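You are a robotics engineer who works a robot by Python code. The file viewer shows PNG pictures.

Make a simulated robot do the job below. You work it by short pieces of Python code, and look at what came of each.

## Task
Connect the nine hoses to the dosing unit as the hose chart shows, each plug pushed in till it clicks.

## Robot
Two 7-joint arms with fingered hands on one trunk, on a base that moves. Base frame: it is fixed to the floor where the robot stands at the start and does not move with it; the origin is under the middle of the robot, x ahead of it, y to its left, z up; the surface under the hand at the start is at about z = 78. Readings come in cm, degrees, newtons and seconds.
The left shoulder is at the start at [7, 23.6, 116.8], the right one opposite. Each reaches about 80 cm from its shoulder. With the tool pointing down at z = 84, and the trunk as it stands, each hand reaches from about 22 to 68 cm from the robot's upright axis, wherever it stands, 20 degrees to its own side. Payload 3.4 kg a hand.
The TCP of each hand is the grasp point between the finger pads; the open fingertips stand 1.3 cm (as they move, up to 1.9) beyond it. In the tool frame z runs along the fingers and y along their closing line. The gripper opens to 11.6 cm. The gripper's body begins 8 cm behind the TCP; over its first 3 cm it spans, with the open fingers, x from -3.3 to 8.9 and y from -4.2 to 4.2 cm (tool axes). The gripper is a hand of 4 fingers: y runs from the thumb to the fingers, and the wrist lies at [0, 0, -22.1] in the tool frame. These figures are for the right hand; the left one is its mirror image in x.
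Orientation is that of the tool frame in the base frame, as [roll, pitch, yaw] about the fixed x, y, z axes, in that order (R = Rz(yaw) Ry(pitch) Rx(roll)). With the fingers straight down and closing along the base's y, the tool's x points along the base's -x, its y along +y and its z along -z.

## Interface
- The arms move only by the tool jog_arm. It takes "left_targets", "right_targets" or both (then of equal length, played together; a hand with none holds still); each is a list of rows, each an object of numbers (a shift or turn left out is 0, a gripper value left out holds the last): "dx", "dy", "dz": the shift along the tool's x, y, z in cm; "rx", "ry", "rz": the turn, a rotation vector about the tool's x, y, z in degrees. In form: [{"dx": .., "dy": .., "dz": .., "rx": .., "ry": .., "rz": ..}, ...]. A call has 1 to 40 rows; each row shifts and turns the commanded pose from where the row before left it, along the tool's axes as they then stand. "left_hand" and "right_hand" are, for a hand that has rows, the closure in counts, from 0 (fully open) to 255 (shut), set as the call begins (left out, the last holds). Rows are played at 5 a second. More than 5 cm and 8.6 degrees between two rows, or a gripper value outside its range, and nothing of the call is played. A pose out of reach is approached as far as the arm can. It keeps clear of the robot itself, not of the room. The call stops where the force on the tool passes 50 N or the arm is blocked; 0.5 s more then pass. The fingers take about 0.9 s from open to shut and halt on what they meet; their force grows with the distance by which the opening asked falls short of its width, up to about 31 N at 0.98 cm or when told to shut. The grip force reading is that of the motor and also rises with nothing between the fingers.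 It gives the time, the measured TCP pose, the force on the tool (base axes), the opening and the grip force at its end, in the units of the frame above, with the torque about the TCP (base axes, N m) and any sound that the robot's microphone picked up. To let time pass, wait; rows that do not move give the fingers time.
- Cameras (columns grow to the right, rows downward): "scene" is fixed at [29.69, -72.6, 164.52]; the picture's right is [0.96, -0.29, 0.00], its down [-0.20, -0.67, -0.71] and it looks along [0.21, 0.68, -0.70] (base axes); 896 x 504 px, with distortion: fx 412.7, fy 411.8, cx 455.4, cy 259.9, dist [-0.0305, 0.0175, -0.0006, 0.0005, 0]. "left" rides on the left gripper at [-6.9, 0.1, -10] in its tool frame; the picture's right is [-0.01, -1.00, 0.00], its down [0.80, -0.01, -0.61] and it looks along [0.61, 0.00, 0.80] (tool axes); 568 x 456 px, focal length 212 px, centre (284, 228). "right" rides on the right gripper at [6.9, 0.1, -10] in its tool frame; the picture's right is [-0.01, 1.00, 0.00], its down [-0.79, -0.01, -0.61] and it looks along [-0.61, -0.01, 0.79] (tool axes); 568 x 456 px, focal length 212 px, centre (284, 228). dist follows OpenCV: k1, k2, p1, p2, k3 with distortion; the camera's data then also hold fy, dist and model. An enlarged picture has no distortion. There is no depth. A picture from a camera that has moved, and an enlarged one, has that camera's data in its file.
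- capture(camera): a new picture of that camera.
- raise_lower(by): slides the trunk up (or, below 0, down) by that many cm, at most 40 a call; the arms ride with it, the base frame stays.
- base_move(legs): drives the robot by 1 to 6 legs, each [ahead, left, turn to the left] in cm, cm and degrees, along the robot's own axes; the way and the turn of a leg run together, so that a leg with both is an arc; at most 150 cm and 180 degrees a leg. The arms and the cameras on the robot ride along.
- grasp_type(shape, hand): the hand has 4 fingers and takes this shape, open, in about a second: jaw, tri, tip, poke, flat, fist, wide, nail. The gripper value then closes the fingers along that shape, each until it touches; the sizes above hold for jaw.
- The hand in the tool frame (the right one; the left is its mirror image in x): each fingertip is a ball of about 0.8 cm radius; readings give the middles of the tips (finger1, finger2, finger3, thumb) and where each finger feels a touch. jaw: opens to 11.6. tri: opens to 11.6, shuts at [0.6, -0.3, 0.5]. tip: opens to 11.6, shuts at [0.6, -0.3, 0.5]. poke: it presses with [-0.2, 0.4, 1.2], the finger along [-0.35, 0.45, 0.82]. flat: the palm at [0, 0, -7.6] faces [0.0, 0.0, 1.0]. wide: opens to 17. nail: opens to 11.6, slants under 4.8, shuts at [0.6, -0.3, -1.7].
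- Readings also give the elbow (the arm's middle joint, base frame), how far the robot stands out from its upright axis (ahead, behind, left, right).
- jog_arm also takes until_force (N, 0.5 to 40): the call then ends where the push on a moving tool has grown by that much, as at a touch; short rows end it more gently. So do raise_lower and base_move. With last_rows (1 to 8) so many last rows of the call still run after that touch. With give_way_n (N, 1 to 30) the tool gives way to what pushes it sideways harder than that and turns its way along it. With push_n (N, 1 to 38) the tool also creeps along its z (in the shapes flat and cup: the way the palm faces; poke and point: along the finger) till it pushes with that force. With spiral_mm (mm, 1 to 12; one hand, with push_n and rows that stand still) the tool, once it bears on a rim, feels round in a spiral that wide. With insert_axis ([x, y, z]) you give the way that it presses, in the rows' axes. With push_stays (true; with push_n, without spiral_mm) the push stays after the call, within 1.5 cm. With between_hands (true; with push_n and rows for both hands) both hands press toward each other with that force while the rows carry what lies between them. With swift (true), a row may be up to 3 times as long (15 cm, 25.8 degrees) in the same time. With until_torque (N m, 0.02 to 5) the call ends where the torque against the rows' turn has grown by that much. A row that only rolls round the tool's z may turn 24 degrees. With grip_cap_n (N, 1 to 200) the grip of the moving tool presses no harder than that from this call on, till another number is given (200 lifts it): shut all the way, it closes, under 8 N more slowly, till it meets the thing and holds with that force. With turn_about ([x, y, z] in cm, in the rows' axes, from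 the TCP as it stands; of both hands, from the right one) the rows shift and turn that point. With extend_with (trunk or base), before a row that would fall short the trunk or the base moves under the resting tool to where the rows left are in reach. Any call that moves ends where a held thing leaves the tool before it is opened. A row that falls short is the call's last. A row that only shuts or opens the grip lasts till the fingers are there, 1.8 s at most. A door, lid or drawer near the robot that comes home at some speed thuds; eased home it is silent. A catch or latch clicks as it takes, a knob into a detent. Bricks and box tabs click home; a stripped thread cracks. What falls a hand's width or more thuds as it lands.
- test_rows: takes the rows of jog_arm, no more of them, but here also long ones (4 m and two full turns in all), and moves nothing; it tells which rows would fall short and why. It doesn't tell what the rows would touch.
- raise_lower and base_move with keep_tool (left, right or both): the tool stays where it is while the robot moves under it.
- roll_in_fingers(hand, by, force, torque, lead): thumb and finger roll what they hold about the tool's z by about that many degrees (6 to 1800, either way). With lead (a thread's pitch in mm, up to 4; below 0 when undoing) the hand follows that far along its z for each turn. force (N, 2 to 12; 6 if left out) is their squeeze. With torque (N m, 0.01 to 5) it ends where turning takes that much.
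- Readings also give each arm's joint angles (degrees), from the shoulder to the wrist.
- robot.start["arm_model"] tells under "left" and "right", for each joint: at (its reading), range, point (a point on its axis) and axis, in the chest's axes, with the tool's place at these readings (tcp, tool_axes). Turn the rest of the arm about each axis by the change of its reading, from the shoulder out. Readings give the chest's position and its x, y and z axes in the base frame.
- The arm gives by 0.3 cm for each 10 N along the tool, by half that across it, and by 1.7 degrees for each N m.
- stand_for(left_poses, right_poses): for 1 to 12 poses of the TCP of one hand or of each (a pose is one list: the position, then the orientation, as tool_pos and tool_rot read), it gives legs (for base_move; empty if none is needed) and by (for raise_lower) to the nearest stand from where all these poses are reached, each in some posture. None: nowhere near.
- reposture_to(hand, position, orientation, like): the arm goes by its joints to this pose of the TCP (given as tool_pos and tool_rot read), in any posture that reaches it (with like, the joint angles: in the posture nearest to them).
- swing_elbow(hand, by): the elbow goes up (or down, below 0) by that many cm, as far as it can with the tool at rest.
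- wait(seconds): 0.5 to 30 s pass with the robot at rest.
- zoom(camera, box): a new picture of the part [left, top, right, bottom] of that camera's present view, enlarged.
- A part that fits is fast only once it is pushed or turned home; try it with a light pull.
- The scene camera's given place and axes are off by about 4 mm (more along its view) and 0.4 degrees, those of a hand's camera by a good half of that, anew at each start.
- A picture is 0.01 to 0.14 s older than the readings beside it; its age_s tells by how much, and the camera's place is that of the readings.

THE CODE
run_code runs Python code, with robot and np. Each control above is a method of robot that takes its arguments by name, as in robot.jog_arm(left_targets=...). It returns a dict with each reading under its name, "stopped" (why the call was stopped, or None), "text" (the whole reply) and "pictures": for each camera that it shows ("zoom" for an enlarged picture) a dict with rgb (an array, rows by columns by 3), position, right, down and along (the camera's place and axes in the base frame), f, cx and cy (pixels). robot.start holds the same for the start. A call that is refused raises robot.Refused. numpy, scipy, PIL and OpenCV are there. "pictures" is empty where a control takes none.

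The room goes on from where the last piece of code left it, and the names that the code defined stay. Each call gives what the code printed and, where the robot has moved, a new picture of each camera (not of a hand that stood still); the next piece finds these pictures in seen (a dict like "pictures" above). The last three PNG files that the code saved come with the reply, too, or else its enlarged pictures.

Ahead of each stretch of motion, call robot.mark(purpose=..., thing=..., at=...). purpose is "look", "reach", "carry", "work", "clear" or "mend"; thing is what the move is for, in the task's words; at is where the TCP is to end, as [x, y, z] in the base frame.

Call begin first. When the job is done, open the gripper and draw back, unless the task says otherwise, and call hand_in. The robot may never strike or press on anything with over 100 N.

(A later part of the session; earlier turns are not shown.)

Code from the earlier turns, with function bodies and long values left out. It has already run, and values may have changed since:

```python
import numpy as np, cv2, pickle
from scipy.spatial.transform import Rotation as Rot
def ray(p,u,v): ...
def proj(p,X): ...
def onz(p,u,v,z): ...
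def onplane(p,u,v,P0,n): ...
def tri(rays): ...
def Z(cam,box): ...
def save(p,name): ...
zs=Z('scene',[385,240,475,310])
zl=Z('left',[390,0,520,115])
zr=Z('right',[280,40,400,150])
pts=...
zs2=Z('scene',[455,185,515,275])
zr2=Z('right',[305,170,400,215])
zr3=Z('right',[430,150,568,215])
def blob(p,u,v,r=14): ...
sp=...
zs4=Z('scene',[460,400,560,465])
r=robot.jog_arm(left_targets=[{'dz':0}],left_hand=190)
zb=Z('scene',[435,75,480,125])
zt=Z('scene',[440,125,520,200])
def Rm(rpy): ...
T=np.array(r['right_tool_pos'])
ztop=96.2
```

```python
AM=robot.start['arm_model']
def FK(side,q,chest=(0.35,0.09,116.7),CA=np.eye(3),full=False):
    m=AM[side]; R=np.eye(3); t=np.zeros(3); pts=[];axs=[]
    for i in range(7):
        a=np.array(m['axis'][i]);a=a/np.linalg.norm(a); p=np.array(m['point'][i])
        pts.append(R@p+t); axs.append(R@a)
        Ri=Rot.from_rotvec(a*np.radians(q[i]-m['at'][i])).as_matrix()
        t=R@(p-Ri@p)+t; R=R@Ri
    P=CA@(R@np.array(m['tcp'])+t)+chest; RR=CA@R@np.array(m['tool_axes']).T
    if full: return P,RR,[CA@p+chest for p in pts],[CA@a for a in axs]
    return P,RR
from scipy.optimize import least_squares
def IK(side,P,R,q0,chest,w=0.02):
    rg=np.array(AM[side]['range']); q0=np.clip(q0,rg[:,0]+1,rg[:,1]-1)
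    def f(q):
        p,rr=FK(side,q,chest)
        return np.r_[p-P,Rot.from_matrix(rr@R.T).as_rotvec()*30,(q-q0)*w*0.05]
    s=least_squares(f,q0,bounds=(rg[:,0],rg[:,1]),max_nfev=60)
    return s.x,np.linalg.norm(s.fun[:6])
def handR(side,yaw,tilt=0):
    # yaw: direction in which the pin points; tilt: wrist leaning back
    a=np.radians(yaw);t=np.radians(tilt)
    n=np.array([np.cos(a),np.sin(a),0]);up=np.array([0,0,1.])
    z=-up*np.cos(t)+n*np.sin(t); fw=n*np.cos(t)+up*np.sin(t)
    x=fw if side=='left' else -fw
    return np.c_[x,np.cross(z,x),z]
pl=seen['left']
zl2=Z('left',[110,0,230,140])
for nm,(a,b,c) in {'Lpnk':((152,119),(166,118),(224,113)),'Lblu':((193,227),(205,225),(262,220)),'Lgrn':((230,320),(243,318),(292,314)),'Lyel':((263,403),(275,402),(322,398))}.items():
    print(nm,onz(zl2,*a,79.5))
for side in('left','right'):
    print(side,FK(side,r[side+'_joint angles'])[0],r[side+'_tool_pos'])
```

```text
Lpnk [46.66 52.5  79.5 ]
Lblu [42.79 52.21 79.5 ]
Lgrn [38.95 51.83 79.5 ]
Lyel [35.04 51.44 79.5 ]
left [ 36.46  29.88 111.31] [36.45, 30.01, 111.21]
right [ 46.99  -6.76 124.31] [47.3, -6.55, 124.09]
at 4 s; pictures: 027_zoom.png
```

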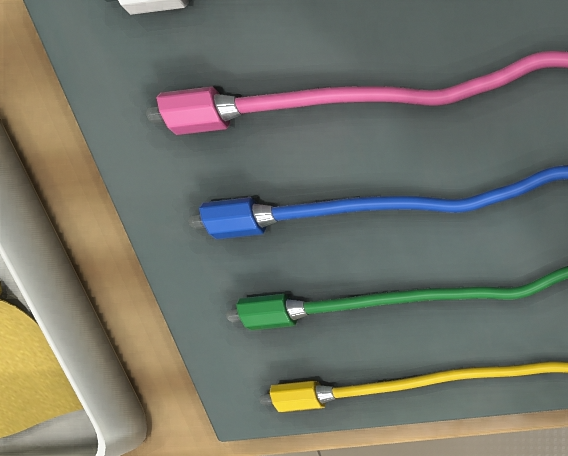

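```python
def scan(side,q0,chest,poses):
    for nm,P,yaw in poses:
        q,e=IK(side,np.array(P,float),handR(side,yaw,3),np.array(q0,float),np.array(chest))
        print(f'{nm:10s}',np.round(q),round(e,2),'elbow',np.round(FK(side,q,np.array(chest),full=True)[2][3]))
posesL=[('b0',(55.5,47,84.7),5.5),('b3',(57,30,84.7),5.5),('b8',(60,3.7,84.7),5.5),('t0',(55.5,47,92.5),5.5),('t8',(60,3.7,92.5),5.5),
('pickLL y',(35.5,47,80),95.5),('pickLL w',(51,48,80),95.5),('pickLR y',(39,11,80),-84.5),('pickLR w',(54.5,12,80),-84.5),('pickRL',(52,-3,80),95.5)]
posesR=[('b3',(57,30,84.7),5.5),('b4',(58,24,84.7),5.5),('b8',(60,3.7,84.7),5.5),('t4',(58,24,92.5),5.5),('t8',(60,3.7,92.5),5.5),
('pickLR y',(39,11,80),-84.5),('pickLR w',(54.5,12,80),-84.5),('pickRL',(52,-3,80),95.5),('pickRL b',(40,-4,80),95.5),('pickRR',(50,-25,80),-90)]
ch=(12,0,120)
print('left A');scan('left',[20,50,20,90,-60,90,120],ch,posesL)
print('left B');scan('left',[20,50,20,90,120,-90,-50],ch,posesL)
print('right A');scan('right',[60,40,-40,80,-60,90,140],ch,posesR)
print('right B');scan('right',[60,40,-40,80,120,-90,-40],ch,posesR)
```

```text
left A
b0         [  11.   65.  -14.   91. -116.   86.  102.] 0.0 elbow [ 24.  48. 108.]
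b3         [  23.   49.  -29.  104. -128.   97.  125.] 0.0 elbow [ 29.  43. 103.]
b8         [  45.   11.  -55.   84. -140.  101.  148.] 0.0 elbow [ 39.  26. 102.]
t0         [  16.   70.  -10.   96. -110.   95.  105.] 0.0 elbow [ 24.  49. 111.]
t8         [  55.   13.  -56.   89. -129.  109.  154.] 0.0 elbow [ 42.  27. 106.]
pickLL y   [ -37.   26.   37.  122. -142.   98.  172.] 0.0 elbow [  6.  37. 100.]
pickLL w   [   1.   32.   17.   93. -152.  103.  172.] 0.0 elbow [22. 39. 97.]
pickLR y   [  18.   42.  -61.  131. -143.   96.   76.] 0.0 elbow [ 27.  40. 100.]
pickLR w   [  36.   32.  -56.  101. -131.   93.   58.] 0.0 elbow [ 34.  36. 101.]
pickRL     [   2.  -11.   -5.   97. -164.   95.  172.] 21.29 elbow [22. 18. 93.]
left B
b0         [ 12.  65. -15.  91.  65. -86. -77.] 0.0 elbow [ 24.  48. 109.]
b3         [ 24.  49. -30. 104.  53. -96. -54.] 0.0 elbow [ 29.  43. 104.]
b8         [ 50.  14. -61.  84.  46. -98. -28.] 0.0 elbow [ 40.  28. 104.]
t0         [ 16.  70. -11.  96.  71. -95. -75.] 0.0 elbow [ 24.  49. 111.]
t8         [  55.   13.  -57.   89.   51. -108.  -26.] 0.0 elbow [ 42.  27. 106.]
pickLL y   [-40.  31.  36. 122.  41. -95.  -4.] 0.0 elbow [  6.  39. 101.]
pickLL w   [ -3.  58.  -2.  93.  55. -87.  10.] 0.0 elbow [ 21.  47. 105.]
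pickLR y   [  19.   43.  -62.  131.   38.  -95. -104.] 0.0 elbow [ 27.  40. 100.]
pickLR w   [  36.   33.  -57.  101.   49.  -92. -121.] 0.0 elbow [ 34.  36. 101.]
pickRL     [  29.   -3.  -52.   84.   20. -107.   59.] 0.0 elbow [34. 20. 97.]
right A
b3         [  69.  -23.  -90.   51. -114.   72.  160.] 10.26 elbow [ 41. -10. 111.]
b4         [  70.  -23.  -90.   47. -112.   75.  156.] 6.06 elbow [ 41. -10. 112.]
b8         [  67.    4.  -84.   71. -115.   85.  151.] 0.0 elbow [ 44. -23. 110.]
t4         [  81.  -23.  -90.   49. -102.   80.  157.] 5.42 elbow [ 43. -10. 116.]
t8         [  75.    6.  -80.   77. -109.   93.  153.] 0.0 elbow [ 45. -24. 113.]
pickLR y   [ -20.  -11.  -18.  111. -164.   89.  172.] 23.04 elbow [ 12. -18.  94.]
pickLR w   [  62.  -23.   -7.    2. -164.   69.  172.] 19.43 elbow [ 42. -13. 111.]
pickRL     [  62.   24.  -90.   97. -116.   79.   69.] 0.0 elbow [ 42. -32. 108.]
pickRL b   [  60.   31.  -99.  121. -125.   81.   89.] 0.0 elbow [ 40. -35. 107.]
pickRR     [  96.   47. -147.   82.  -44.   41.  172.] 15.25 elbow [ 39. -43. 120.]
right B
b3         [ 69. -23. -90.  51.  66. -72. -20.] 10.25 elbow [ 41. -10. 111.]
b4         [ 70. -23. -90.  47.  68. -75. -24.] 6.05 elbow [ 41. -10. 112.]
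b8         [ 67.   5. -84.  71.  65. -85. -29.] 0.0 elbow [ 44. -23. 110.]
t4         [ 81. -23. -90.  49.  78. -80. -23.] 5.41 elbow [ 43. -10. 116.]
t8         [ 75.   6. -80.  77.  71. -93. -27.] 0.0 elbow [ 45. -24. 113.]
pickLR y   [  40.   -6.  -84.   90.   40. -102.   83.] 0.0 elbow [ 36. -18. 100.]
pickLR w   [ 60. -15. -84.  52.  57. -86.  63.] 0.0 elbow [ 41. -14. 107.]
pickRL     [  62.   24.  -90.   97.   64.  -79. -111.] 0.0 elbow [ 42. -32. 108.]
pickRL b   [ 53.  31. -93. 121.  52. -85. -94.] 0.0 elbow [ 39. -35. 105.]
pickRR     [ 30.  57. -56. 115.  54. -88.  50.] 0.0 elbow [ 29. -45. 106.]
at 4 s; pictures: none, as the robot has not moved
```

```python
posesL2=posesL+[('pickRL b',(40,-3,80),95.5),('RR1',(55,-18,80),-95),('RR2',(50,-30,80),-90),('RR3',(45,-24,80),-100)]
for ch in [(12,-12,116.7),(12,-6,116.7),(12,-12,122)]:
    print(ch);scan('left',[20,50,-20,90,60,-90,-50],ch,posesL2)
```

```text
(12, -12, 116.7)
b0         [  23.   67.  -14.   67.   67.  -88. -100.] 0.0 elbow [ 26.  36. 107.]
b3         [ 19.  62. -18.  97.  63. -94. -70.] 0.0 elbow [ 26.  35. 105.]
b8         [  41.   29.  -44.   98.   46. -106.  -40.] 0.0 elbow [37. 23. 99.]
t0         [ 29.  71. -12.  71.  68. -98. -98.] 0.0 elbow [ 26.  37. 110.]
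t8         [  50.   29.  -43.  102.   55. -115.  -36.] 0.0 elbow [ 39.  23. 102.]
pickLL y   [ -24.   33.   50.  102.   38. -104.  -28.] 0.0 elbow [11. 28. 96.]
pickLL w   [  6.  61.   3.  72.  56. -89. -12.] 0.0 elbow [ 23.  35. 104.]
pickLR y   [   6.   72.  -40.  141.   54.  -81. -115.] 0.0 elbow [ 22.  37. 107.]
pickLR w   [  33.   52.  -47.  108.   60.  -90. -132.] 0.0 elbow [ 30.  32. 102.]
pickRL     [  23.   14.  -41.  105.   25. -115.   52.] 0.0 elbow [31. 16. 93.]
pickRL b   [  16.   27.  -55.  129.   31. -115.   72.] 0.0 elbow [28. 22. 93.]
RR1        [  49.    2.  -67.   78.   47.  -95. -120.] 0.0 elbow [ 40.  10. 100.]
RR2        [  50.  -21.  -71.   59.   42.  -92. -109.] 0.0 elbow [ 38.  -1. 102.]
RR3        [  45.   -4.  -76.   87.   45.  -98. -109.] 0.0 elbow [39.  7. 98.]
(12, -6, 116.7)
b0         [ 15.  68. -11.  82.  68. -88. -87.] 0.0 elbow [ 24.  43. 107.]
b3         [ 22.  57. -23. 103.  59. -97. -61.] 0.0 elbow [ 27.  40. 103.]
b8         [  47.   22.  -53.   94.   47. -105.  -33.] 0.0 elbow [ 39.  26. 100.]
t0         [ 20.  72.  -8.  86.  72. -99. -86.] 0.0 elbow [ 25.  43. 109.]
t8         [  53.   21.  -48.   97.   53. -115.  -31.] 0.0 elbow [ 41.  25. 103.]
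pickLL y   [ -28.   27.   47.  115.   37. -107.  -20.] 0.0 elbow [10. 32. 95.]
pickLL w   [ -0.  54.  10.  86.  50. -95.  -4.] 0.0 elbow [ 21.  40. 101.]
pickLR y   [  16.   57.  -52.  140.   47.  -93. -108.] 0.0 elbow [ 25.  39. 101.]
pickLR w   [  34.   42.  -50.  108.   55.  -95. -126.] 0.0 elbow [ 33.  34. 100.]
pickRL     [  26.    4.  -45.   98.   21. -115.   55.] 0.0 elbow [33. 18. 93.]
pickRL b   [  25.   18.  -64.  120.   32. -115.   80.] 0.0 elbow [31. 24. 93.]
RR1        [  53.  -11.  -69.   63.   47.  -92. -120.] 0.0 elbow [ 40.  10. 102.]
RR2        [  64.  -23.  -90.   55.   65.  -78. -101.] 3.37 elbow [ 40.   4. 106.]
RR3        [  47.  -18.  -76.   71.   43.  -95. -111.] 0.0 elbow [ 38.   7. 100.]
(12, -12, 122)
b0         [  22.   62.  -17.   62.   65.  -82. -102.] 0.0 elbow [ 26.  35. 111.]
b3         [ 17.  59. -22.  92.  59. -87. -71.] 0.0 elbow [ 26.  34. 108.]
b8         [  35.   27.  -44.   94.   40. -100.  -44.] 0.0 elbow [ 35.  22. 102.]
t0         [ 24.  68. -13.  69.  68. -91. -99.] 0.0 elbow [ 26.  37. 113.]
t8         [  43.   29.  -44.  100.   49. -109.  -39.] 0.0 elbow [ 37.  23. 105.]
pickLL y   [-27.  34.  44.  95.  40. -93. -26.] 0.0 elbow [ 11.  28. 102.]
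pickLL w   [  9.  58.  -4.  64.  56. -81. -14.] 0.0 elbow [ 24.  35. 108.]
pickLR y   [   5.   68.  -47.  133.   46.  -76. -117.] 0.0 elbow [ 22.  36. 110.]
pickLR w   [  31.   50.  -52.  102.   56.  -83. -134.] 0.0 elbow [ 30.  31. 106.]
pickRL     [  17.   10.  -38.   99.   17. -108.   46.] 0.0 elbow [29. 15. 97.]
pickRL b   [  -0.   19.  -45.  122.   12. -110.   56.] 0.0 elbow [21. 18. 96.]
RR1        [  47.    1.  -70.   71.   45.  -88. -122.] 0.0 elbow [ 39.   9. 104.]
RR2        [  46.  -23.  -72.   50.   38.  -84. -113.] 0.0 elbow [ 37.  -2. 106.]
RR3        [  41.   -5.  -78.   81.   40.  -91. -112.] 0.0 elbow [ 37.   6. 102.]
at 4 s; pictures: none, as the robot has not moved
```

```python
from scipy.interpolate import CubicSpline, PchipInterpolator
from scipy.spatial.transform import RotationSpline, Slerp
import scipy.ndimage as ndi
last=r
def pose(side='left',rr=None):
    rr=rr or last
    return np.array(rr[side+'_tool_pos'],float),Rm(rr[side+'_tool_rot'])
def rpy(R): return [float(x) for x in Rot.from_matrix(R).as_euler('xyz',degrees=True)]
def dense(P0,R0,wps,rnd=2.0):
    # polyline through waypoints (pos, R), corners rounded by about rnd cm
    Ps=[np.array(P0,float)];Rs=[R0]
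    for P,R in wps: Ps.append(np.array(P,float));Rs.append(Rs[-1] if R is None else R)
    dP=[];dq=[]
    for i in range(len(Ps)-1):
        a=Rot.from_matrix(Rs[i]);rv=(a.inv()*Rot.from_matrix(Rs[i+1])).as_rotvec()
        L=max(np.linalg.norm(Ps[i+1]-Ps[i]),np.degrees(np.linalg.norm(rv))*0.55,0.05)
        n=max(int(L/0.05),2)
        for t in np.arange(n)/n:
            dP.append(Ps[i]+t*(Ps[i+1]-Ps[i]));q=(a*Rot.from_rotvec(rv*t)).as_quat()
            if dq and q@dq[-1]<0:q=-q
            dq.append(q)
    q=Rot.from_matrix(Rs[-1]).as_quat()
    dP.append(Ps[-1]);dq.append(q if q@dq[-1]>0 else -q)
    A=np.c_[np.array(dP),np.array(dq)]
    if rnd>0 and len(wps)>1:
        k=int(rnd/0.05)|1; k=min(k,(len(A)//2)|1)
        pad=2*k
        B=np.r_[np.repeat(A[:1],pad,0),A,np.repeat(A[-1:],pad,0)]
        A=ndi.uniform_filter1d(ndi.uniform_filter1d(B,k,axis=0,mode='nearest'),k,axis=0,mode='nearest')
    return A[:,:3],Rot.from_quat(A[:,3:])
def mkrows(P0,R0,wps,v=4.0,w=8.0,rnd=2.0,ramp=2):
    P,Q=dense(P0,R0,wps,rnd)
    ds=np.maximum(np.linalg.norm(np.diff(P,axis=0),axis=1)/v,np.degrees((Q[:-1].inv()*Q[1:]).magnitude())/w)
    s=np.r_[0,np.cumsum(ds+1e-9)];S=s[-1]
    n=1
    while True:
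        wt=np.array([min(1,(i+1)/(ramp+1),(n-i)/(ramp+1)) for i in range(n)])
        if wt.sum()>=S: break
        n+=1
    st=np.cumsum(wt)/wt.sum()*S
    rows=[];p=np.array(P0,float);R=R0
    for x in st:
        pn=np.array([np.interp(x,s,P[:,j]) for j in range(3)]);i=min(np.searchsorted(s,x),len(s)-1)
        Rn=Q[int(i)].as_matrix()
        d=R.T@(pn-p);rv=np.degrees(Rot.from_matrix(R.T@Rn).as_rotvec())
        rows.append(dict(zip(('dx','dy','dz','rx','ry','rz'),[round(float(x),4) for x in np.r_[d,rv]])))
        p,R=pn,Rn
    return rows
def brief(r,side='left'):
    keys=['time_s','stopped']+[side+'_'+k for k in('tool_pos','tool_rot','wrist_force','mean force','moment','width','finger_force','fingertips','joint angles')]
    known=set(robot.start.keys())|{'left_mean force','right_mean force'}
    print('; '.join(f"{k.replace(side+'_','')}={r[k]}" for k in keys if k in r and r[k] is not None))
    for k in r:
        if k not in known and 'joints allow' not in k: print('  *',k,r[k])
def go(wps,side='left',hand=None,v=4.0,w=8.0,rnd=2.0,ramp=2,show=True,**kw):
    global last
    rows=mkrows(*pose(side),wps,v,w,rnd,ramp)
    if hand is not None: kw[side+'_hand']=hand
    for i in range(0,len(rows),40):
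        last=robot.jog_arm(**{side+'_targets':rows[i:i+40]},**kw)
        if last['stopped']: break
    if show: brief(last,side)
    return last
Ppark=np.array([17,-43,97.]);Rpark=handR('right',-60+120,0)
for yaw in (0,-30,-60,30):
    rows=mkrows(*pose('right'),[((32,-32,116),handR('right',yaw/2)),(Ppark,handR('right',yaw))],rnd=8)
    print(yaw,len(rows),robot.test_rows(right_targets=rows)['text'])
```

```text
0 17 right hand would fall short: row 10, 11, 12, 13, 14, 15, 16, 17 (row 10: joint 1, 6 at its end (1 is at the shoulder); short by 1.1 cm and 0.0 degrees; the last pose is in reach with the trunk moved by -10.0 cm; with extend_with the robot looks for a place from which the rows are in reach)
right fingertips at the last pose, as now bent (base frame): [[15.0, -36.5, 96.5], [18.8, -36.5, 96.5], [18.7, -49.7, 96.4], [14.9, -49.7, 96.4]]
-30 17 right hand would fall short: row 10, 11, 12, 13, 14, 15, 16, 17 (row 10: joint 1, 6 at its end (1 is at the shoulder); short by 1.1 cm and 1.0 degrees; the last pose is in reach with the trunk moved by -10.0 cm; with extend_with the robot looks for a place from which the rows are in reach)
right fingertips at the last pose, as now bent (base frame): [[18.5, -36.4, 96.4], [21.8, -38.3, 96.4], [15.1, -49.8, 96.4], [11.8, -47.9, 96.4]]
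-60 17 right hand would fall short: row 10, 11, 12, 13, 14, 15, 16, 17 (row 10: joint 1, 6 at its end (1 is at the shoulder); short by 1.1 cm and 1.0 degrees; the last pose is in reach with the trunk moved by -10.0 cm; with extend_with the robot looks for a place from which the rows are in reach)
right fingertips at the last pose, as now bent (base frame): [[21.6, -38.2, 96.4], [23.5, -41.5, 96.4], [12.1, -48.0, 96.4], [10.2, -44.8, 96.4]]
30 17 right hand would fall short: row 10, 11, 12, 13, 14, 15, 16, 17 (row 10: joint 1, 6 at its end (1 is at the shoulder); short by 1.1 cm and 1.0 degrees; the last pose is in reach with the trunk moved by -10.0 cm; with extend_with the robot looks for a place from which the rows are in reach)
right fingertips at the last pose, as now bent (base frame): [[11.9, -38.3, 96.4], [15.2, -36.4, 96.4], [21.8, -47.9, 96.4], [18.5, -49.8, 96.4]]
at 4 s; pictures: scene
```

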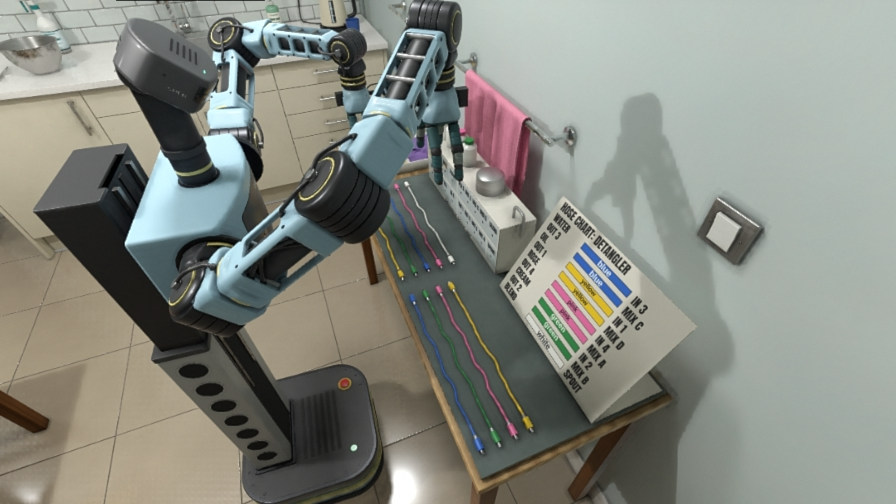

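```python
ch0=np.array(last['chest position'])
def showpath(side,q0,q1,ch):
    for t in np.linspace(0,1,9):
        q=np.array(q0)*(1-t)+np.array(q1)*t
        P,R,pts,_=FK(side,q,ch,full=True); print(np.round(P),'wrist',np.round(pts[5]),'elbow',np.round(pts[3]),'z',np.round(R[:,2],1))
qR=np.array([-35,20,-5,85,-60,30,143.])
showpath('right',last['right_joint angles'],qR,ch0)
PL=np.array([40,25,102.]);RL=handR('left',-84.5,3)
qL,e=IK('left',PL,RL,np.array([25,65,-35,105,65,-85,-125.]),ch0);print(qL,e)
showpath('left',last['left_joint angles'],qL,ch0)
```

```text
[ 47.  -7. 124.] wrist [ 47.  -7. 146.] elbow [ 29. -27. 133.] z [ 0. -0. -1.]
[ 48.  -0. 115.] wrist [ 52.  -7. 136.] elbow [ 33. -28. 125.] z [-0.2  0.3 -0.9]
[ 47.   5. 108.] wrist [ 55.  -8. 124.] elbow [ 34. -28. 116.] z [-0.4  0.6 -0.7]
[ 46.   8. 103.] wrist [ 55. -10. 113.] elbow [ 32. -29. 107.] z [-0.4  0.8 -0.4]
[47.  8. 98.] wrist [ 53. -13. 101.] elbow [ 28. -30. 100.] z [-0.3  0.9 -0.2]
[48.  5. 91.] wrist [ 48. -17.  90.] elbow [ 21. -30.  94.] z [-0.  1.  0.]
[47. -0. 81.] wrist [ 39. -21.  81.] elbow [ 12. -31.  91.] z [ 0.3  0.9 -0. ]
[41. -9. 70.] wrist [ 28. -27.  75.] elbow [  3. -32.  91.] z [ 0.6  0.8 -0.2]
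[ 31. -20.  61.] wrist [ 16. -32.  72.] elbow [ -5. -33.  94.] z [ 0.7  0.5 -0.5]
[  57.19   58.82  -38.35  120.44   88.4  -115.   -120.43] 0.00023153312862212559
[ 36.  30. 111.] wrist [ 36.  30. 133.] elbow [ 11.  46. 131.] z [ 0. -0. -1.]
[ 40.  21. 115.] wrist [ 36.  34. 133.] elbow [  9.  48. 128.] z [ 0.2 -0.6 -0.8]
[ 46.  18. 125.] wrist [ 35.  37. 131.] elbow [  8.  50. 125.] z [ 0.5 -0.8 -0.3]
[ 51.  23. 133.] wrist [ 35.  38. 129.] elbow [  9.  51. 121.] z [ 0.7 -0.7  0.2]
[ 56.  32. 133.] wrist [ 36.  38. 127.] elbow [ 10.  51. 118.] z [ 0.9 -0.3  0.3]
[ 59.  36. 125.] wrist [ 37.  37. 125.] elbow [ 12.  51. 115.] z [ 1. -0. -0.]
[ 58.  34. 114.] wrist [ 38.  34. 124.] elbow [ 15.  50. 112.] z [ 0.9 -0.  -0.5]
[ 51.  29. 105.] wrist [ 39.  31. 124.] elbow [ 18.  48. 111.] z [ 0.5 -0.1 -0.9]
[ 40.  25. 102.] wrist [ 40.  26. 124.] elbow [ 21.  46. 110.] z [ 0.  -0.1 -1. ]
at 4 s; pictures: none, as the robot has not moved
```

```python
q0=np.array(last['right_joint angles'])
for P,yaw in [((17,-48,88),0),((20,-50,92),-20),((15,-52,90),-30)]:
    q,e=IK('right',np.array(P,float),handR('right',yaw,10),np.array([-10,50,10,100,-110,90,143.]),ch0);print(q,e)
    showpath('right',q0,q,ch0)
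```

```text
[ -56.55   18.7    68.85  138.29 -114.51   98.18   69.36] 0.00042232223783299384
[ 47.  -7. 124.] wrist [ 47.  -7. 146.] elbow [ 29. -27. 133.] z [ 0. -0. -1.]
[ 45.  -1. 116.] wrist [ 49.  -5. 138.] elbow [ 33. -28. 124.] z [-0.2  0.2 -1. ]
[ 42.   1. 112.] wrist [ 50.  -8. 131.] elbow [ 34. -29. 114.] z [-0.3  0.4 -0.8]
[ 42.  -0. 109.] wrist [ 51. -15. 123.] elbow [ 31. -30. 105.] z [-0.4  0.7 -0.6]
[ 44.  -6. 104.] wrist [ 49. -24. 115.] elbow [ 25. -31.  97.] z [-0.2  0.9 -0.5]
[ 43. -14.  97.] wrist [ 42. -34. 106.] elbow [ 15. -32.  92.] z [ 0.   0.9 -0.4]
[ 38. -25.  89.] wrist [ 32. -42. 102.] elbow [  5. -33.  91.] z [ 0.3  0.8 -0.6]
[ 28. -37.  85.] wrist [ 21. -47. 104.] elbow [ -5. -34.  95.] z [ 0.3  0.4 -0.8]
[ 17. -48.  88.] wrist [ 13. -48. 110.] elbow [-13. -35. 102.] z [ 0.2  0.  -1. ]
[ -45.66   27.25   70.64  136.42 -116.79  109.79   93.19] 0.00033688977467740647
[ 47.  -7. 124.] wrist [ 47.  -7. 146.] elbow [ 29. -27. 133.] z [ 0. -0. -1.]
[ 45.  -3. 117.] wrist [ 49.  -6. 139.] elbow [ 33. -28. 125.] z [-0.2  0.2 -1. ]
[ 44.  -2. 114.] wrist [ 50. -10. 133.] elbow [ 34. -30. 116.] z [-0.3  0.4 -0.9]
[ 44.  -4. 110.] wrist [ 51. -18. 126.] elbow [ 32. -31. 107.] z [-0.3  0.6 -0.7]
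[ 45. -10. 105.] wrist [ 49. -27. 119.] elbow [ 26. -33.  99.] z [-0.2  0.8 -0.6]
[ 44. -18.  99.] wrist [ 43. -37. 111.] elbow [ 18. -34.  94.] z [ 0.   0.8 -0.6]
[ 39. -29.  92.] wrist [ 34. -44. 107.] elbow [  9. -36.  92.] z [ 0.2  0.7 -0.7]
[ 30. -40.  89.] wrist [ 24. -49. 109.] elbow [ -1. -37.  94.] z [ 0.3  0.4 -0.9]
[ 20. -50.  92.] wrist [ 16. -49. 114.] elbow [ -9. -39. 100.] z [ 0.2 -0.1 -1. ]
[ -52.77   18.47   75.26  135.53 -117.49  103.52   92.77] 0.0003416892560971404
[ 47.  -7. 124.] wrist [ 47.  -7. 146.] elbow [ 29. -27. 133.] z [ 0. -0. -1.]
[ 45.  -2. 117.] wrist [ 49.  -6. 138.] elbow [ 33. -28. 125.] z [-0.2  0.2 -1. ]
[ 43.   0. 113.] wrist [ 50.  -9. 132.] elbow [ 34. -29. 115.] z [-0.3  0.4 -0.8]
[ 43.  -2. 110.] wrist [ 51. -16. 125.] elbow [ 31. -30. 105.] z [-0.3  0.7 -0.7]
[ 45.  -7. 105.] wrist [ 49. -26. 116.] elbow [ 25. -31.  97.] z [-0.2  0.9 -0.5]
[ 44. -17.  98.] wrist [ 42. -37. 108.] elbow [ 16. -32.  92.] z [ 0.1  0.9 -0.5]
[ 39. -29.  90.] wrist [ 31. -45. 103.] elbow [  6. -33.  91.] z [ 0.3  0.7 -0.6]
[ 27. -41.  86.] wrist [ 20. -50. 105.] elbow [ -4. -34.  94.] z [ 0.4  0.4 -0.9]
[ 15. -52.  90.] wrist [ 12. -50. 112.] elbow [-12. -35. 101.] z [ 0.2 -0.1 -1. ]
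at 4 s; pictures: none, as the robot has not moved
```

```python
robot.mark(purpose='clear',thing='right arm away from the hoses',at=[20,-50,92])
last=robot.reposture_to(hand='right',position=[20,-50,92],orientation=rpy(handR('right',-20,10)),like=[-45.7,27.3,70.6,136.4,-116.8,109.8,93.2]);brief(last,'right')
robot.mark(purpose='reach',thing='white hose plug',at=[53,14,100])
last=robot.raise_lower(by=5);print(last['chest position'],last['stopped'])
ch0=np.array(last['chest position'])
PL=np.array([41,26,100.]);RL=handR('left',-84.5,3)
qL,e=IK('left',PL,RL,np.array([25,70,-35,110,70,-85,-125.]),ch0);print(qL,e)
last=robot.reposture_to(hand='left',position=PL.tolist(),orientation=rpy(RL),like=qL.tolist());brief(last)
```

```text
time_s=8.2; tool_pos=[19.97, -50.12, 92.04]; tool_rot=[180.0, 10.1, 160.1]; wrist_force=[-0.9, -0.8, -0.5]; moment=[0.0, 0.0, 0.02]; width=11.56; finger_force=0.0; fingertips=[[1.91, 6.63, 0.53], [-1.93, 6.64, 0.48], [-1.88, -6.64, 0.49], [1.9, -6.6, 0.54]]; joint angles=[-44.8, 26.9, 70.2, 136.3, -117.4, 110.0, 92.7]
[0.1, 0.04, 121.77] None
[  43.75   59.27  -36.45  119.16   77.82 -107.75 -127.09] 0.00012156883925911542
time_s=13.2; tool_pos=[40.96, 25.82, 99.95]; tool_rot=[179.9, -3.1, -84.8]; wrist_force=[-0.2, 0.0, -0.1]; moment=[-0.02, 0.01, -0.03]; width=2.91; finger_force=0.1; fingertips=[[-1.94, 2.32, 0.4], [1.98, 2.33, 0.44], [1.89, -2.26, 0.38], [-1.93, -2.17, 0.52]]; joint angles=[44.8, 60.4, -37.9, 120.0, 78.8, -106.7, -126.6]
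at 13 s; pictures: scene, right, left
```

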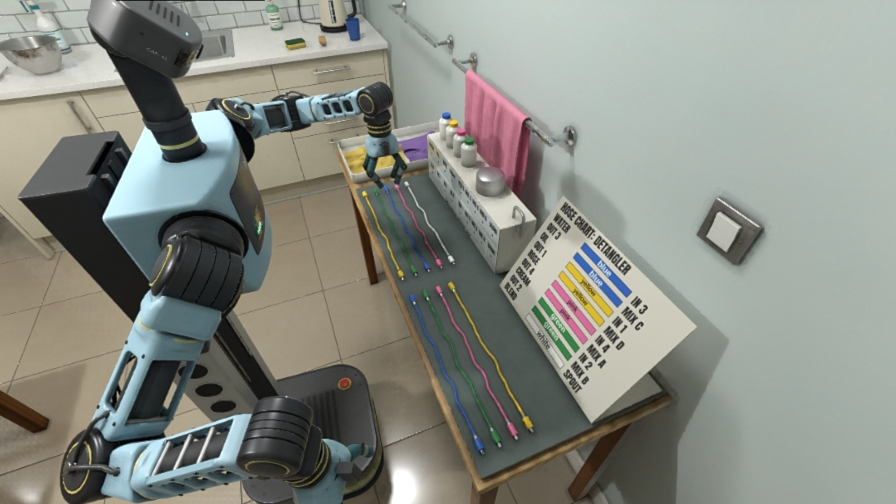

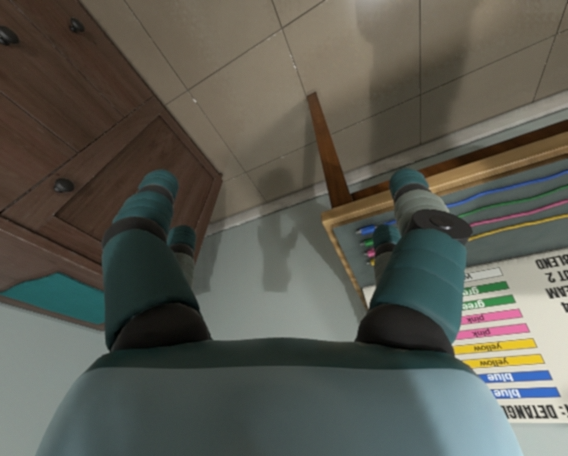

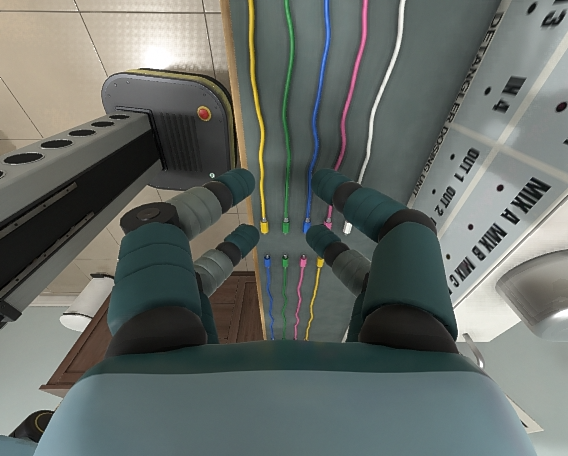

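```python
TOP=['WATER','OIL','ROSE','CREAM','MIXA','MIXB','MIXC','MIXD','BLEND'];BOT=['IN1','IN2','IN3','IN4','OUT1','OUT2','OUT3','OUT4','SPOUT']
OBS=[]
for k,(a,b) in sp.items(): OBS.append(('right',{x:y for x,y in zr2.items() if x!='rgb'},k,blob(zr2,*b)[0]))
for k,b in {'IN4':(37,186),'IN3':(141,177),'IN2':(245,168),'IN1':(352,158),'CREAM':(120,244),'ROSE':(237,234),'OIL':(356,224),'WATER':(479,213)}.items():
    OBS.append(('right',{x:y for x,y in zr3.items() if x!='rgb'},k,blob(zr3,*b)[0]))
za=Z('scene',[415,140,475,215]); zc=Z('left',[430,0,568,130]); zd=Z('left',[420,130,568,290])
```

```text
at 13 s; pictures: 037_zoom.png, 038_zoom.png, 039_zoom.png
```

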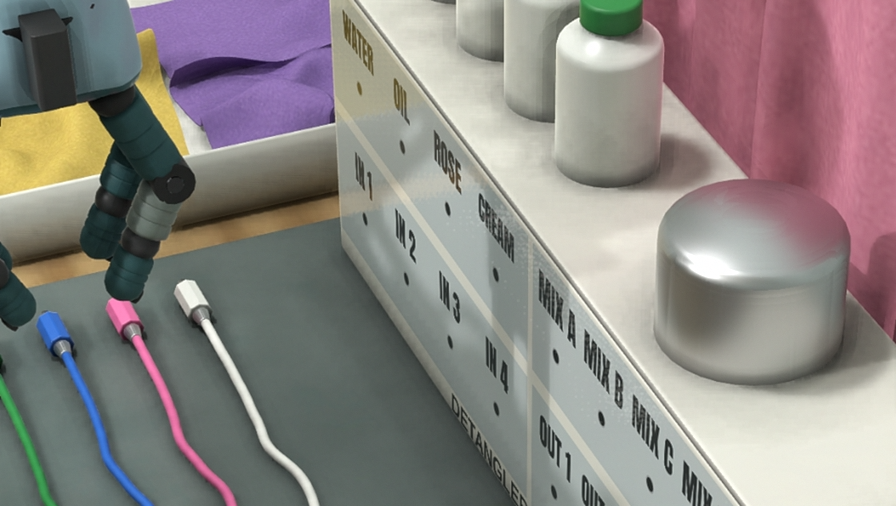

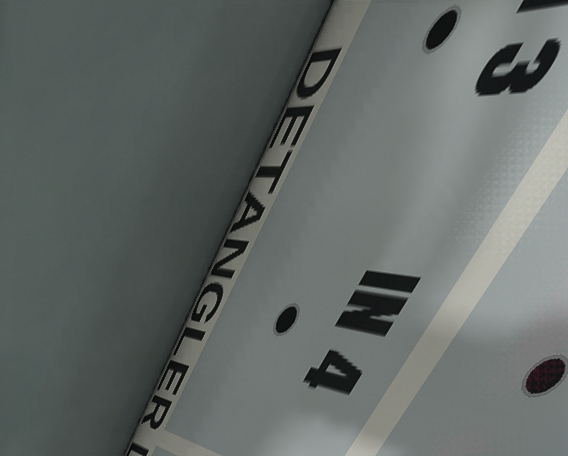

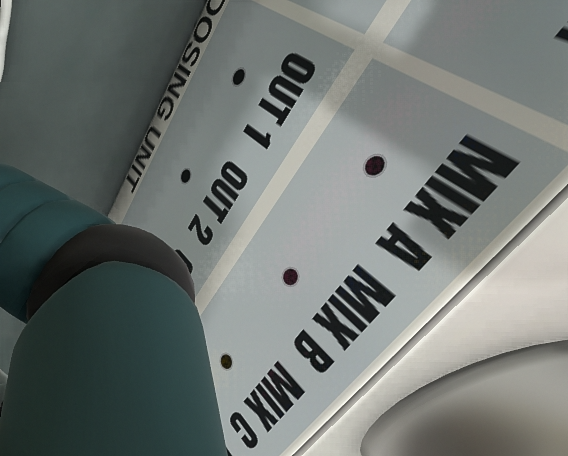

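```python
def cam(p): return {x:y for x,y in p.items() if x!='rgb'}
def addobs(c,p,d,r=14):
    for k,b in d.items(): OBS.append((c,cam(p),k,blob(p,*b,r=r)[0]))
addobs('scene',za,{'WATER':(360,88),'OIL':(402,147),'ROSE':(448,209),'CREAM':(496,275),'MIXA':(556,356),'MIXB':(601,419),'MIXC':(650,484),'IN1':(365,219),'IN2':(406,279),'IN3':(450,342),'IN4':(496,409),'OUT1':(554,491)},12)
addobs('scene',zs2,{'SPOUT':(478,398),'BLEND':(488,282),'OUT4':(427,324),'MIXD':(434,209),'OUT3':(387,265),'OUT2':(348,210)},12)
addobs('left',zc,{'IN3':(442,29),'IN4':(287,319),'CREAM':(545,376)},28)
addobs('left',zd,{'OUT1':(239,77),'OUT2':(186,176),'MIXA':(374,166),'MIXB':(290,277),'MIXC':(226,362)},18)
for k,(a,b,c) in pts.items():
    OBS+= [('scene',cam(zs),k,np.array(a,float)),('left',cam(zl),k,np.array(b,float)),('right',cam(zr),k,np.array(c,float))]
robot.mark(purpose='reach',thing='white hose plug',at=[53,14,100])
last=robot.base_move(legs=[[12,-12,0]]);brief(last);print(last['robot x, y, heading'],last['chest position'])
```

```text
time_s=15.1; tool_pos=[53.22, 13.7, 100.04]; tool_rot=[179.9, -3.0, -84.5]; wrist_force=[0.9, -0.4, -0.1]; moment=[0.0, 0.01, -0.03]; width=2.91; finger_force=0.0; fingertips=[[-1.94, 2.32, 0.4], [1.98, 2.33, 0.44], [1.89, -2.26, 0.38], [-1.93, -2.17, 0.52]]; joint angles=[44.9, 60.4, -37.9, 120.0, 78.8, -106.7, -126.2]
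[11.94, -11.9, -0.0] [12.27, -12.2, 121.93]
at 15 s; pictures: scene, right, left
```

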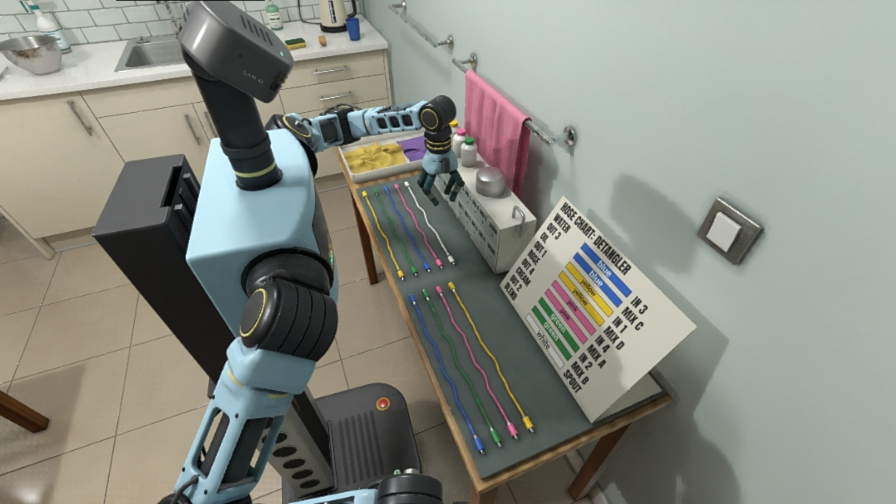

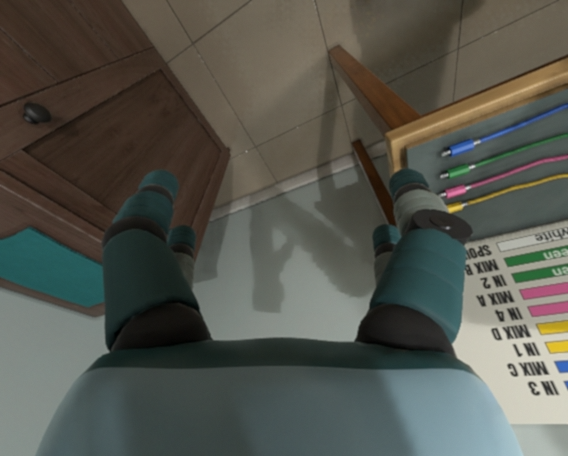

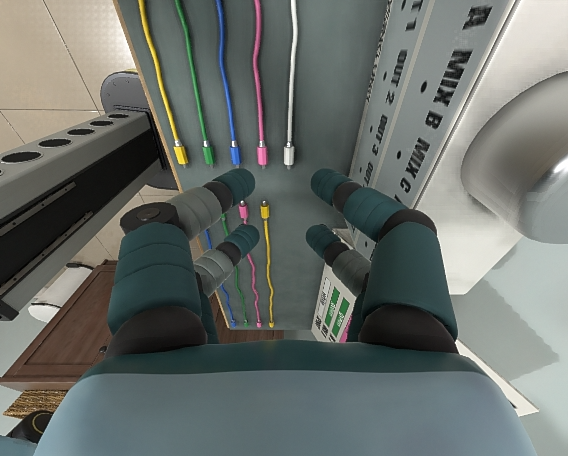

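```python
ze=Z('left',[220,120,310,190]); zf=Z('left',[350,20,470,180]); zg=Z('left',[165,120,280,225])
```

```text
at 15 s; pictures: 042_zoom.png, 043_zoom.png, 044_zoom.png
```

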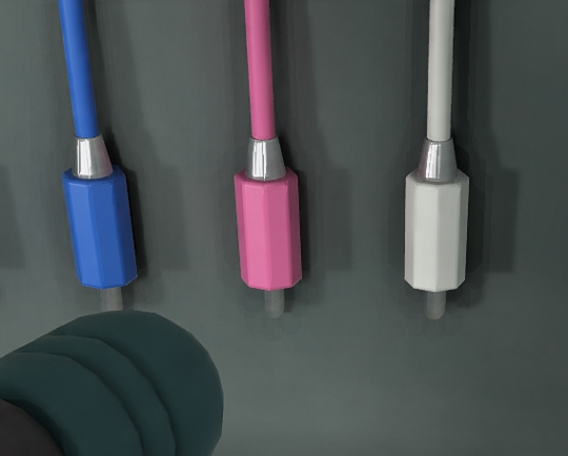

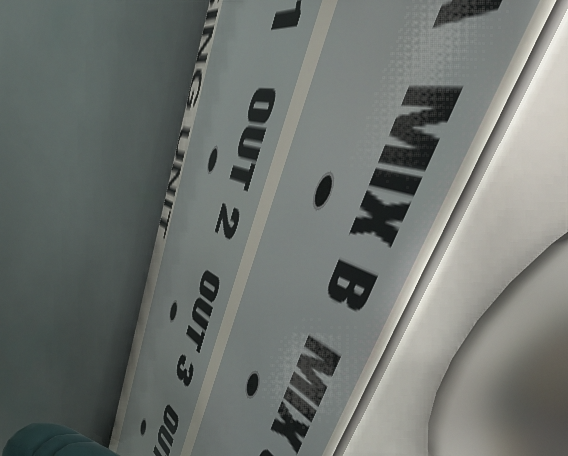

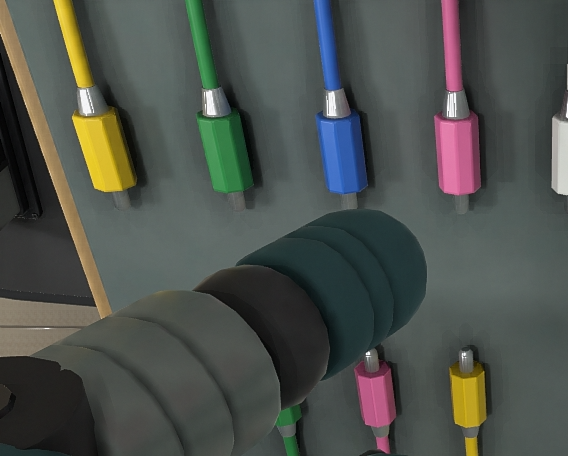

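```python
addobs('left',zf,{'OUT2':(213,160),'OUT3':(173,311),'OUT4':(143,427),'MIXB':(324,191),'MIXC':(252,385)},24)
for k,b in {'Lyel':(124,208),'Lgrn':(239,210),'Lpnk':(462,212)}.items(): OBS.append(('left',cam(zg),k,np.array(b,float)))
OBS.append(('left',cam(ze),'Lwht',np.array((435,318.))))
OBS+= [('scene',cam(zs),'Lpnk',np.array((532,201.))),('right',cam(zr),'Lpnk',np.array((299,342.))),('scene',cam(zs),'Lwht',np.array((621,175.))),('right',cam(zr),'Lwht',np.array((294,412.)))]
CAL={c:np.zeros(6) for c in('scene','left','right')}
def corr(p,x):
    A=np.c_[p['right'],p['down'],p['along']]
    u,s,vt=np.linalg.svd(A);A=u@vt
    B=A@Rot.from_rotvec(np.radians(x[3:])).as_matrix()
    q=dict(p);q['position']=np.array(p['position'])+A@x[:3];q['right'],q['down'],q['along']=B.T
    return q
def layout(x):
    x0,yaw,zb,zt=x[:4];a=np.radians(yaw);n=np.array([np.cos(a),np.sin(a),0]);l=np.array([-n[1],n[0],0])
    S={}
    for i in range(9):
        b=np.array([x0,0,0])+l*x[4+i];S[BOT[i]]=b+[0,0,zb];S[TOP[i]]=b+[0,0,zt]
    return S,n,l
LAY=np.array([63.9,5.5,84,92,48,42,36,30,24,19,14.5,9.7,3.9])
TOUCH=[]
def bundle(verbose=True):
    global LAY,SOCK,NRM,LAT,LM
    names=sorted({o[2] for o in OBS}-set(TOP+BOT))
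    X0=[tri([ray(o[1],*o[3]) for o in OBS if o[2]==k])[0] for k in names]
    keys=sorted({tuple(np.round(o[1]['position'],2)) for o in OBS if o[0]!='scene'})
    cs=['scene','left','right']
    x0=np.r_[np.concatenate([CAL[c] for c in cs]),LAY,np.ravel(X0),np.zeros(6*len(keys))]
    k0=31+3*len(names)
    def f(x,det=False):
        S,n,l=layout(x[18:31]);S.update({k:x[31+3*i:34+3*i] for i,k in enumerate(names)})
        res=[];cache={}
        for c,p,k,uv in OBS:
            key=tuple(np.round(p['position'],2))
            if key not in cache:
                e=x[6*cs.index(c):6*cs.index(c)+6].copy()
                if c!='scene': j=k0+6*keys.index(key);e=e+x[j:j+6]
                cache[key]=corr(p,e)
            q=dict(cache[key]);q.update(f=p['f'],cx=p['cx'],cy=p['cy'])
            d=np.linalg.norm(S[k]-q['position'])
            res.append((proj(q,S[k])-uv)/(1.0 if k in TOP+BOT else 3.0))
        if det: return res
        pr=[x[0:3]/0.4,x[3:6]/0.4,x[6:9]/0.2,x[9:12]/0.2,x[12:15]/0.2,x[15:18]/0.2,(x[k0:].reshape(-1,6)/[.04,.04,.04,.07,.07,.07]).ravel()]
        return np.concatenate(res+pr)
    s=least_squares(f,x0);x=s.x
    for i,c in enumerate(cs): CAL[c]=x[6*i:6*i+6]
    LAY=x[18:31];SOCK,NRM,LAT=layout(LAY);LM={k:x[31+3*i:34+3*i] for i,k in enumerate(names)}
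    cov=np.linalg.inv(s.jac.T@s.jac);sd=np.sqrt(np.diag(cov))
    if verbose:
        print(CAL);print('LAY',LAY,'\nsd',sd[18:31],'sd left',sd[6:12]);print(LM)
        res=f(x,True);print('rms',np.sqrt(np.mean(np.square(res))),[(o[0],o[2],np.round(e,1)) for o,e in zip(OBS,res) if np.linalg.norm(e)>2])
bundle()
print(SOCK)
```

```text
{'scene': array([-0.06, -0.28,  0.4 , -0.16,  0.57,  0.32]), 'left': array([ 0.15,  0.12,  0.05, -0.04,  0.17,  0.09]), 'right': array([-0.13,  0.06,  0.06, -0.18,  0.03, -0.24])}
LAY [64.77  5.4  83.49 91.22 49.97 43.98 37.97 31.97 24.97 19.98 14.98  9.97  3.96] 
sd [0.12 0.12 0.2  0.18 0.13 0.11 0.1  0.09 0.09 0.08 0.08 0.09 0.1 ] sd left [0.11 0.12 0.13 0.1  0.12 0.13]
{'Lblu': array([47.21,  6.68, 79.77]), 'Lgrn': array([43.42,  6.3 , 79.77]), 'Lpnk': array([50.97,  7.03, 79.79]), 'Lwht': array([54.76,  7.35, 79.81]), 'Lyel': array([39.47,  5.96, 79.72]), 'Rblu': array([40.17,  0.36, 79.7 ]), 'Rgrn': array([43.96,  0.74, 79.58]), 'Rpnk': array([47.78,  1.11, 79.58])}
rms 0.19581290502327492 []
{'IN1': array([60.06, 49.75, 83.49]), 'WATER': array([60.06, 49.75, 91.22]), 'IN2': array([60.63, 43.78, 83.49]), 'OIL': array([60.63, 43.78, 91.22]), 'IN3': array([61.19, 37.8 , 83.49]), 'ROSE': array([61.19, 37.8 , 91.22]), 'IN4': array([61.76, 31.83, 83.49]), 'CREAM': array([61.76, 31.83, 91.22]), 'OUT1': array([62.42, 24.86, 83.49]), 'MIXA': array([62.42, 24.86, 91.22]), 'OUT2': array([62.89, 19.89, 83.49]), 'MIXB': array([62.89, 19.89, 91.22]), 'OUT3': array([63.36, 14.91, 83.49]), 'MIXC': array([63.36, 14.91, 91.22]), 'OUT4': array([63.83,  9.93, 83.49]), 'MIXD': array([63.83,  9.93, 91.22]), 'SPOUT': array([64.39,  3.94, 83.49]), 'BLEND': array([64.39,  3.94, 91.22])}
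at 15 s; pictures: none, as the robot has not moved
```

```python
def CC(c,p): return corr(p,CAL[c])
HUE={'yellow':(18,32),'green':(55,80),'blue':(100,118),'pink':(155,175)}
def cmask(rgb,col):
    h=cv2.cvtColor(cv2.GaussianBlur(rgb,(3,3),0),cv2.COLOR_RGB2HSV).astype(int)
    if col=='white': return ((h[...,1]<45)&(h[...,2]>135)).astype(np.uint8)
    lo,hi=HUE[col]; smin={'pink':70,'yellow':130,'green':115,'blue':125}[col]
    return ((h[...,0]>=lo)&(h[...,0]<=hi)&(h[...,1]>smin)&(h[...,2]>35)).astype(np.uint8)
def projm(p,X):
    d=np.asarray(X)-p['position'];z=d@p['along']
    return np.c_[p['cx']+p['f']*(d@p['right'])/z,p['cy']+p['f']*(d@p['down'])/z]
PW,PL_,PIN=1.4,2.6,1.0
def axes_of(yaw,pitch=0,roll=0):
    return Rot.from_euler('ZYX',[yaw,-pitch,roll],degrees=True).as_matrix()
def body_pts(F,A,W=None,L=None):
    # F: centre of the plug's front face; A: columns = pin direction, left, up
    W=W or PW;L=L or PL_;rr=W/2/np.cos(np.pi/8);a=np.pi/8+np.arange(8)*np.pi/4
    ring=np.c_[np.zeros(8),rr*np.cos(a),rr*np.sin(a)]
    return np.r_[ring,ring-[L,0,0]]@A.T+F
DIRS=np.c_[np.cos(np.arange(48)*np.pi/24),np.sin(np.arange(48)*np.pi/24)]
def body_mask(p,col,X,op=5):
    m=cv2.morphologyEx(cmask(p['rgb'],col),cv2.MORPH_OPEN,np.ones((op,op),np.uint8))
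    n,l,st,ce=cv2.connectedComponentsWithStats(m);uv=projm(p,[X])[0]
    ys,xs=np.nonzero(m);i=np.argmin((xs-uv[0])**2+(ys-uv[1])**2)
    ys,xs=np.nonzero(l==l[ys[i],xs[i]])
    return np.c_[xs,ys]
def support(P): return (P@DIRS.T).max(0)
views=[CC('left',zg),CC('scene',zs),CC('right',zr),CC('left',zl)]
items=[('yellow','Lyel'),('green','Lgrn'),('blue','Lblu'),('pink','Lpnk')]
data=[]
for j,(col,k) in enumerate(items):
    for i,p in enumerate(views):
        if k=='Lpnk' and i==3: continue
        data.append((j,p,support(body_mask(p,col,LM[k]+[-0.2,2.2,0],3))+0.5))
def f(x):
    res=[]
    for j,p,s in data:
        F=np.array([x[3+3*j],x[4+3*j],x[2]]);res.append(support(projm(p,body_pts(F,axes_of(x[5+3*j]),x[0],x[1])))-s)
    return np.concatenate(res)
x0=np.r_[1.4,2.6,79.5,np.ravel([[LM[k][0],LM[k][1]+1,-84.5] for c,k in items])]
s=least_squares(f,x0,loss='soft_l1');print(s.x,np.sqrt(np.mean(s.fun**2)))
```

```text
[  1.26   2.31  79.73  39.4    6.86 -84.6   43.29   7.23 -85.09  47.11   7.6  -84.52  50.88   7.96 -84.29] 1.537929187304259
at 15 s; pictures: none, as the robot has not moved
```

```python
PW,PL_,ZAX=1.3,2.36,79.73
def zoom_at(c,X,half,p0=None):
    p0=CC(c,p0 or robot.capture(camera=c)['pictures'][c]);u,v=proj(p0,X)
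    H,W=p0['rgb'].shape[:2];hh=half*H/W
    u=np.clip(u,half,W-half);v=np.clip(v,hh,H-hh)
    return Z(c,[u-half,v-hh,u+half,v+hh])
def overlay(p,F,A,extra=(),scale=1):
    im=p['rgb'].copy();uv=projm(p,body_pts(F,A))
    for i in range(8):
        for a,b in((i,(i+1)%8),(8+i,8+(i+1)%8)): cv2.line(im,tuple(np.round(uv[a]*16).astype(int)),tuple(np.round(uv[b]*16).astype(int)),(255,0,0),1,cv2.LINE_AA,4)
    for X,c in [(F+A[:,0]*PIN,(0,255,255))]+list(extra):
        cv2.drawMarker(im,tuple(np.round(projm(p,[X])[0]).astype(int)),c,cv2.MARKER_CROSS,12,1)
    return im
def fit_table(p,col,F,yaw,z=None,free_z=False):
    z=z or ZAX;x=np.array([F[0],F[1],yaw],float)
    P=body_mask(p,col,np.array([F[0],F[1],z])-axes_of(yaw)[:,0]*1.2,5)
    for it in range(4):
        F=np.array([x[0],x[1],z]);A=axes_of(x[2]);use=np.ones(48,bool);Q=P
        if col=='white':
            e=projm(p,[F,F-A[:,0]*PL_]);d=(e[0]-e[1]);L=np.linalg.norm(d);d/=L
            Q=P[((P-e[1])@d>0)&(np.abs((P-e[1])@[-d[1],d[0]])<L)];use=DIRS@d>-0.05
        sm=support(Q)+0.5
        s=least_squares(lambda x:(support(projm(p,body_pts(np.array([x[0],x[1],z]),axes_of(x[2]))))-sm)[use],x,loss='soft_l1');x=s.x
    return np.array([x[0],x[1],z]),x[2],float(np.sqrt(np.mean(s.fun**2)))
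pz=CC('left',ze)
F,yaw,e=fit_table(pz,'white',[54.7,8.3],-84.5);print(F,yaw,e)
save(overlay(pz,F,axes_of(yaw)),'o.png')
S_GRIP=1.65
def grasp_pose(F,yaw,tilt=0.5,dz=0):
    R=handR('left',yaw,tilt);n=axes_of(yaw)[:,0]
    tip=np.array([F[0],F[1],ZAX+0.15+dz])-n*S_GRIP
    return tip-R@np.array([1.92,0,0.45]),R
G,RG=grasp_pose(F,yaw);print(G)
robot.mark(purpose='reach',thing='white hose plug',at=G.tolist())
go([(G+[0,0,3.5],RG)],hand=207)
```

```text
[54.62  8.33 79.73] -83.24648955060971 1.9662430500327488
[54.2  11.88 80.31]
time_s=17.6; tool_pos=[54.28, 11.96, 83.89]; tool_rot=[179.9, -0.3, -83.4]; wrist_force=[1.1, 0.7, -0.5]; moment=[0.02, 0.0, -0.01]; width=2.27; finger_force=0.0; fingertips=[[-1.91, 1.87, 0.41], [1.93, 1.85, 0.44], [1.84, -1.96, 0.46], [-1.88, -1.84, 0.36]]; joint angles=[35.8, 53.4, -54.2, 108.3, 59.1, -88.2, -128.0]
at 18 s; pictures: scene, left, o.png
```

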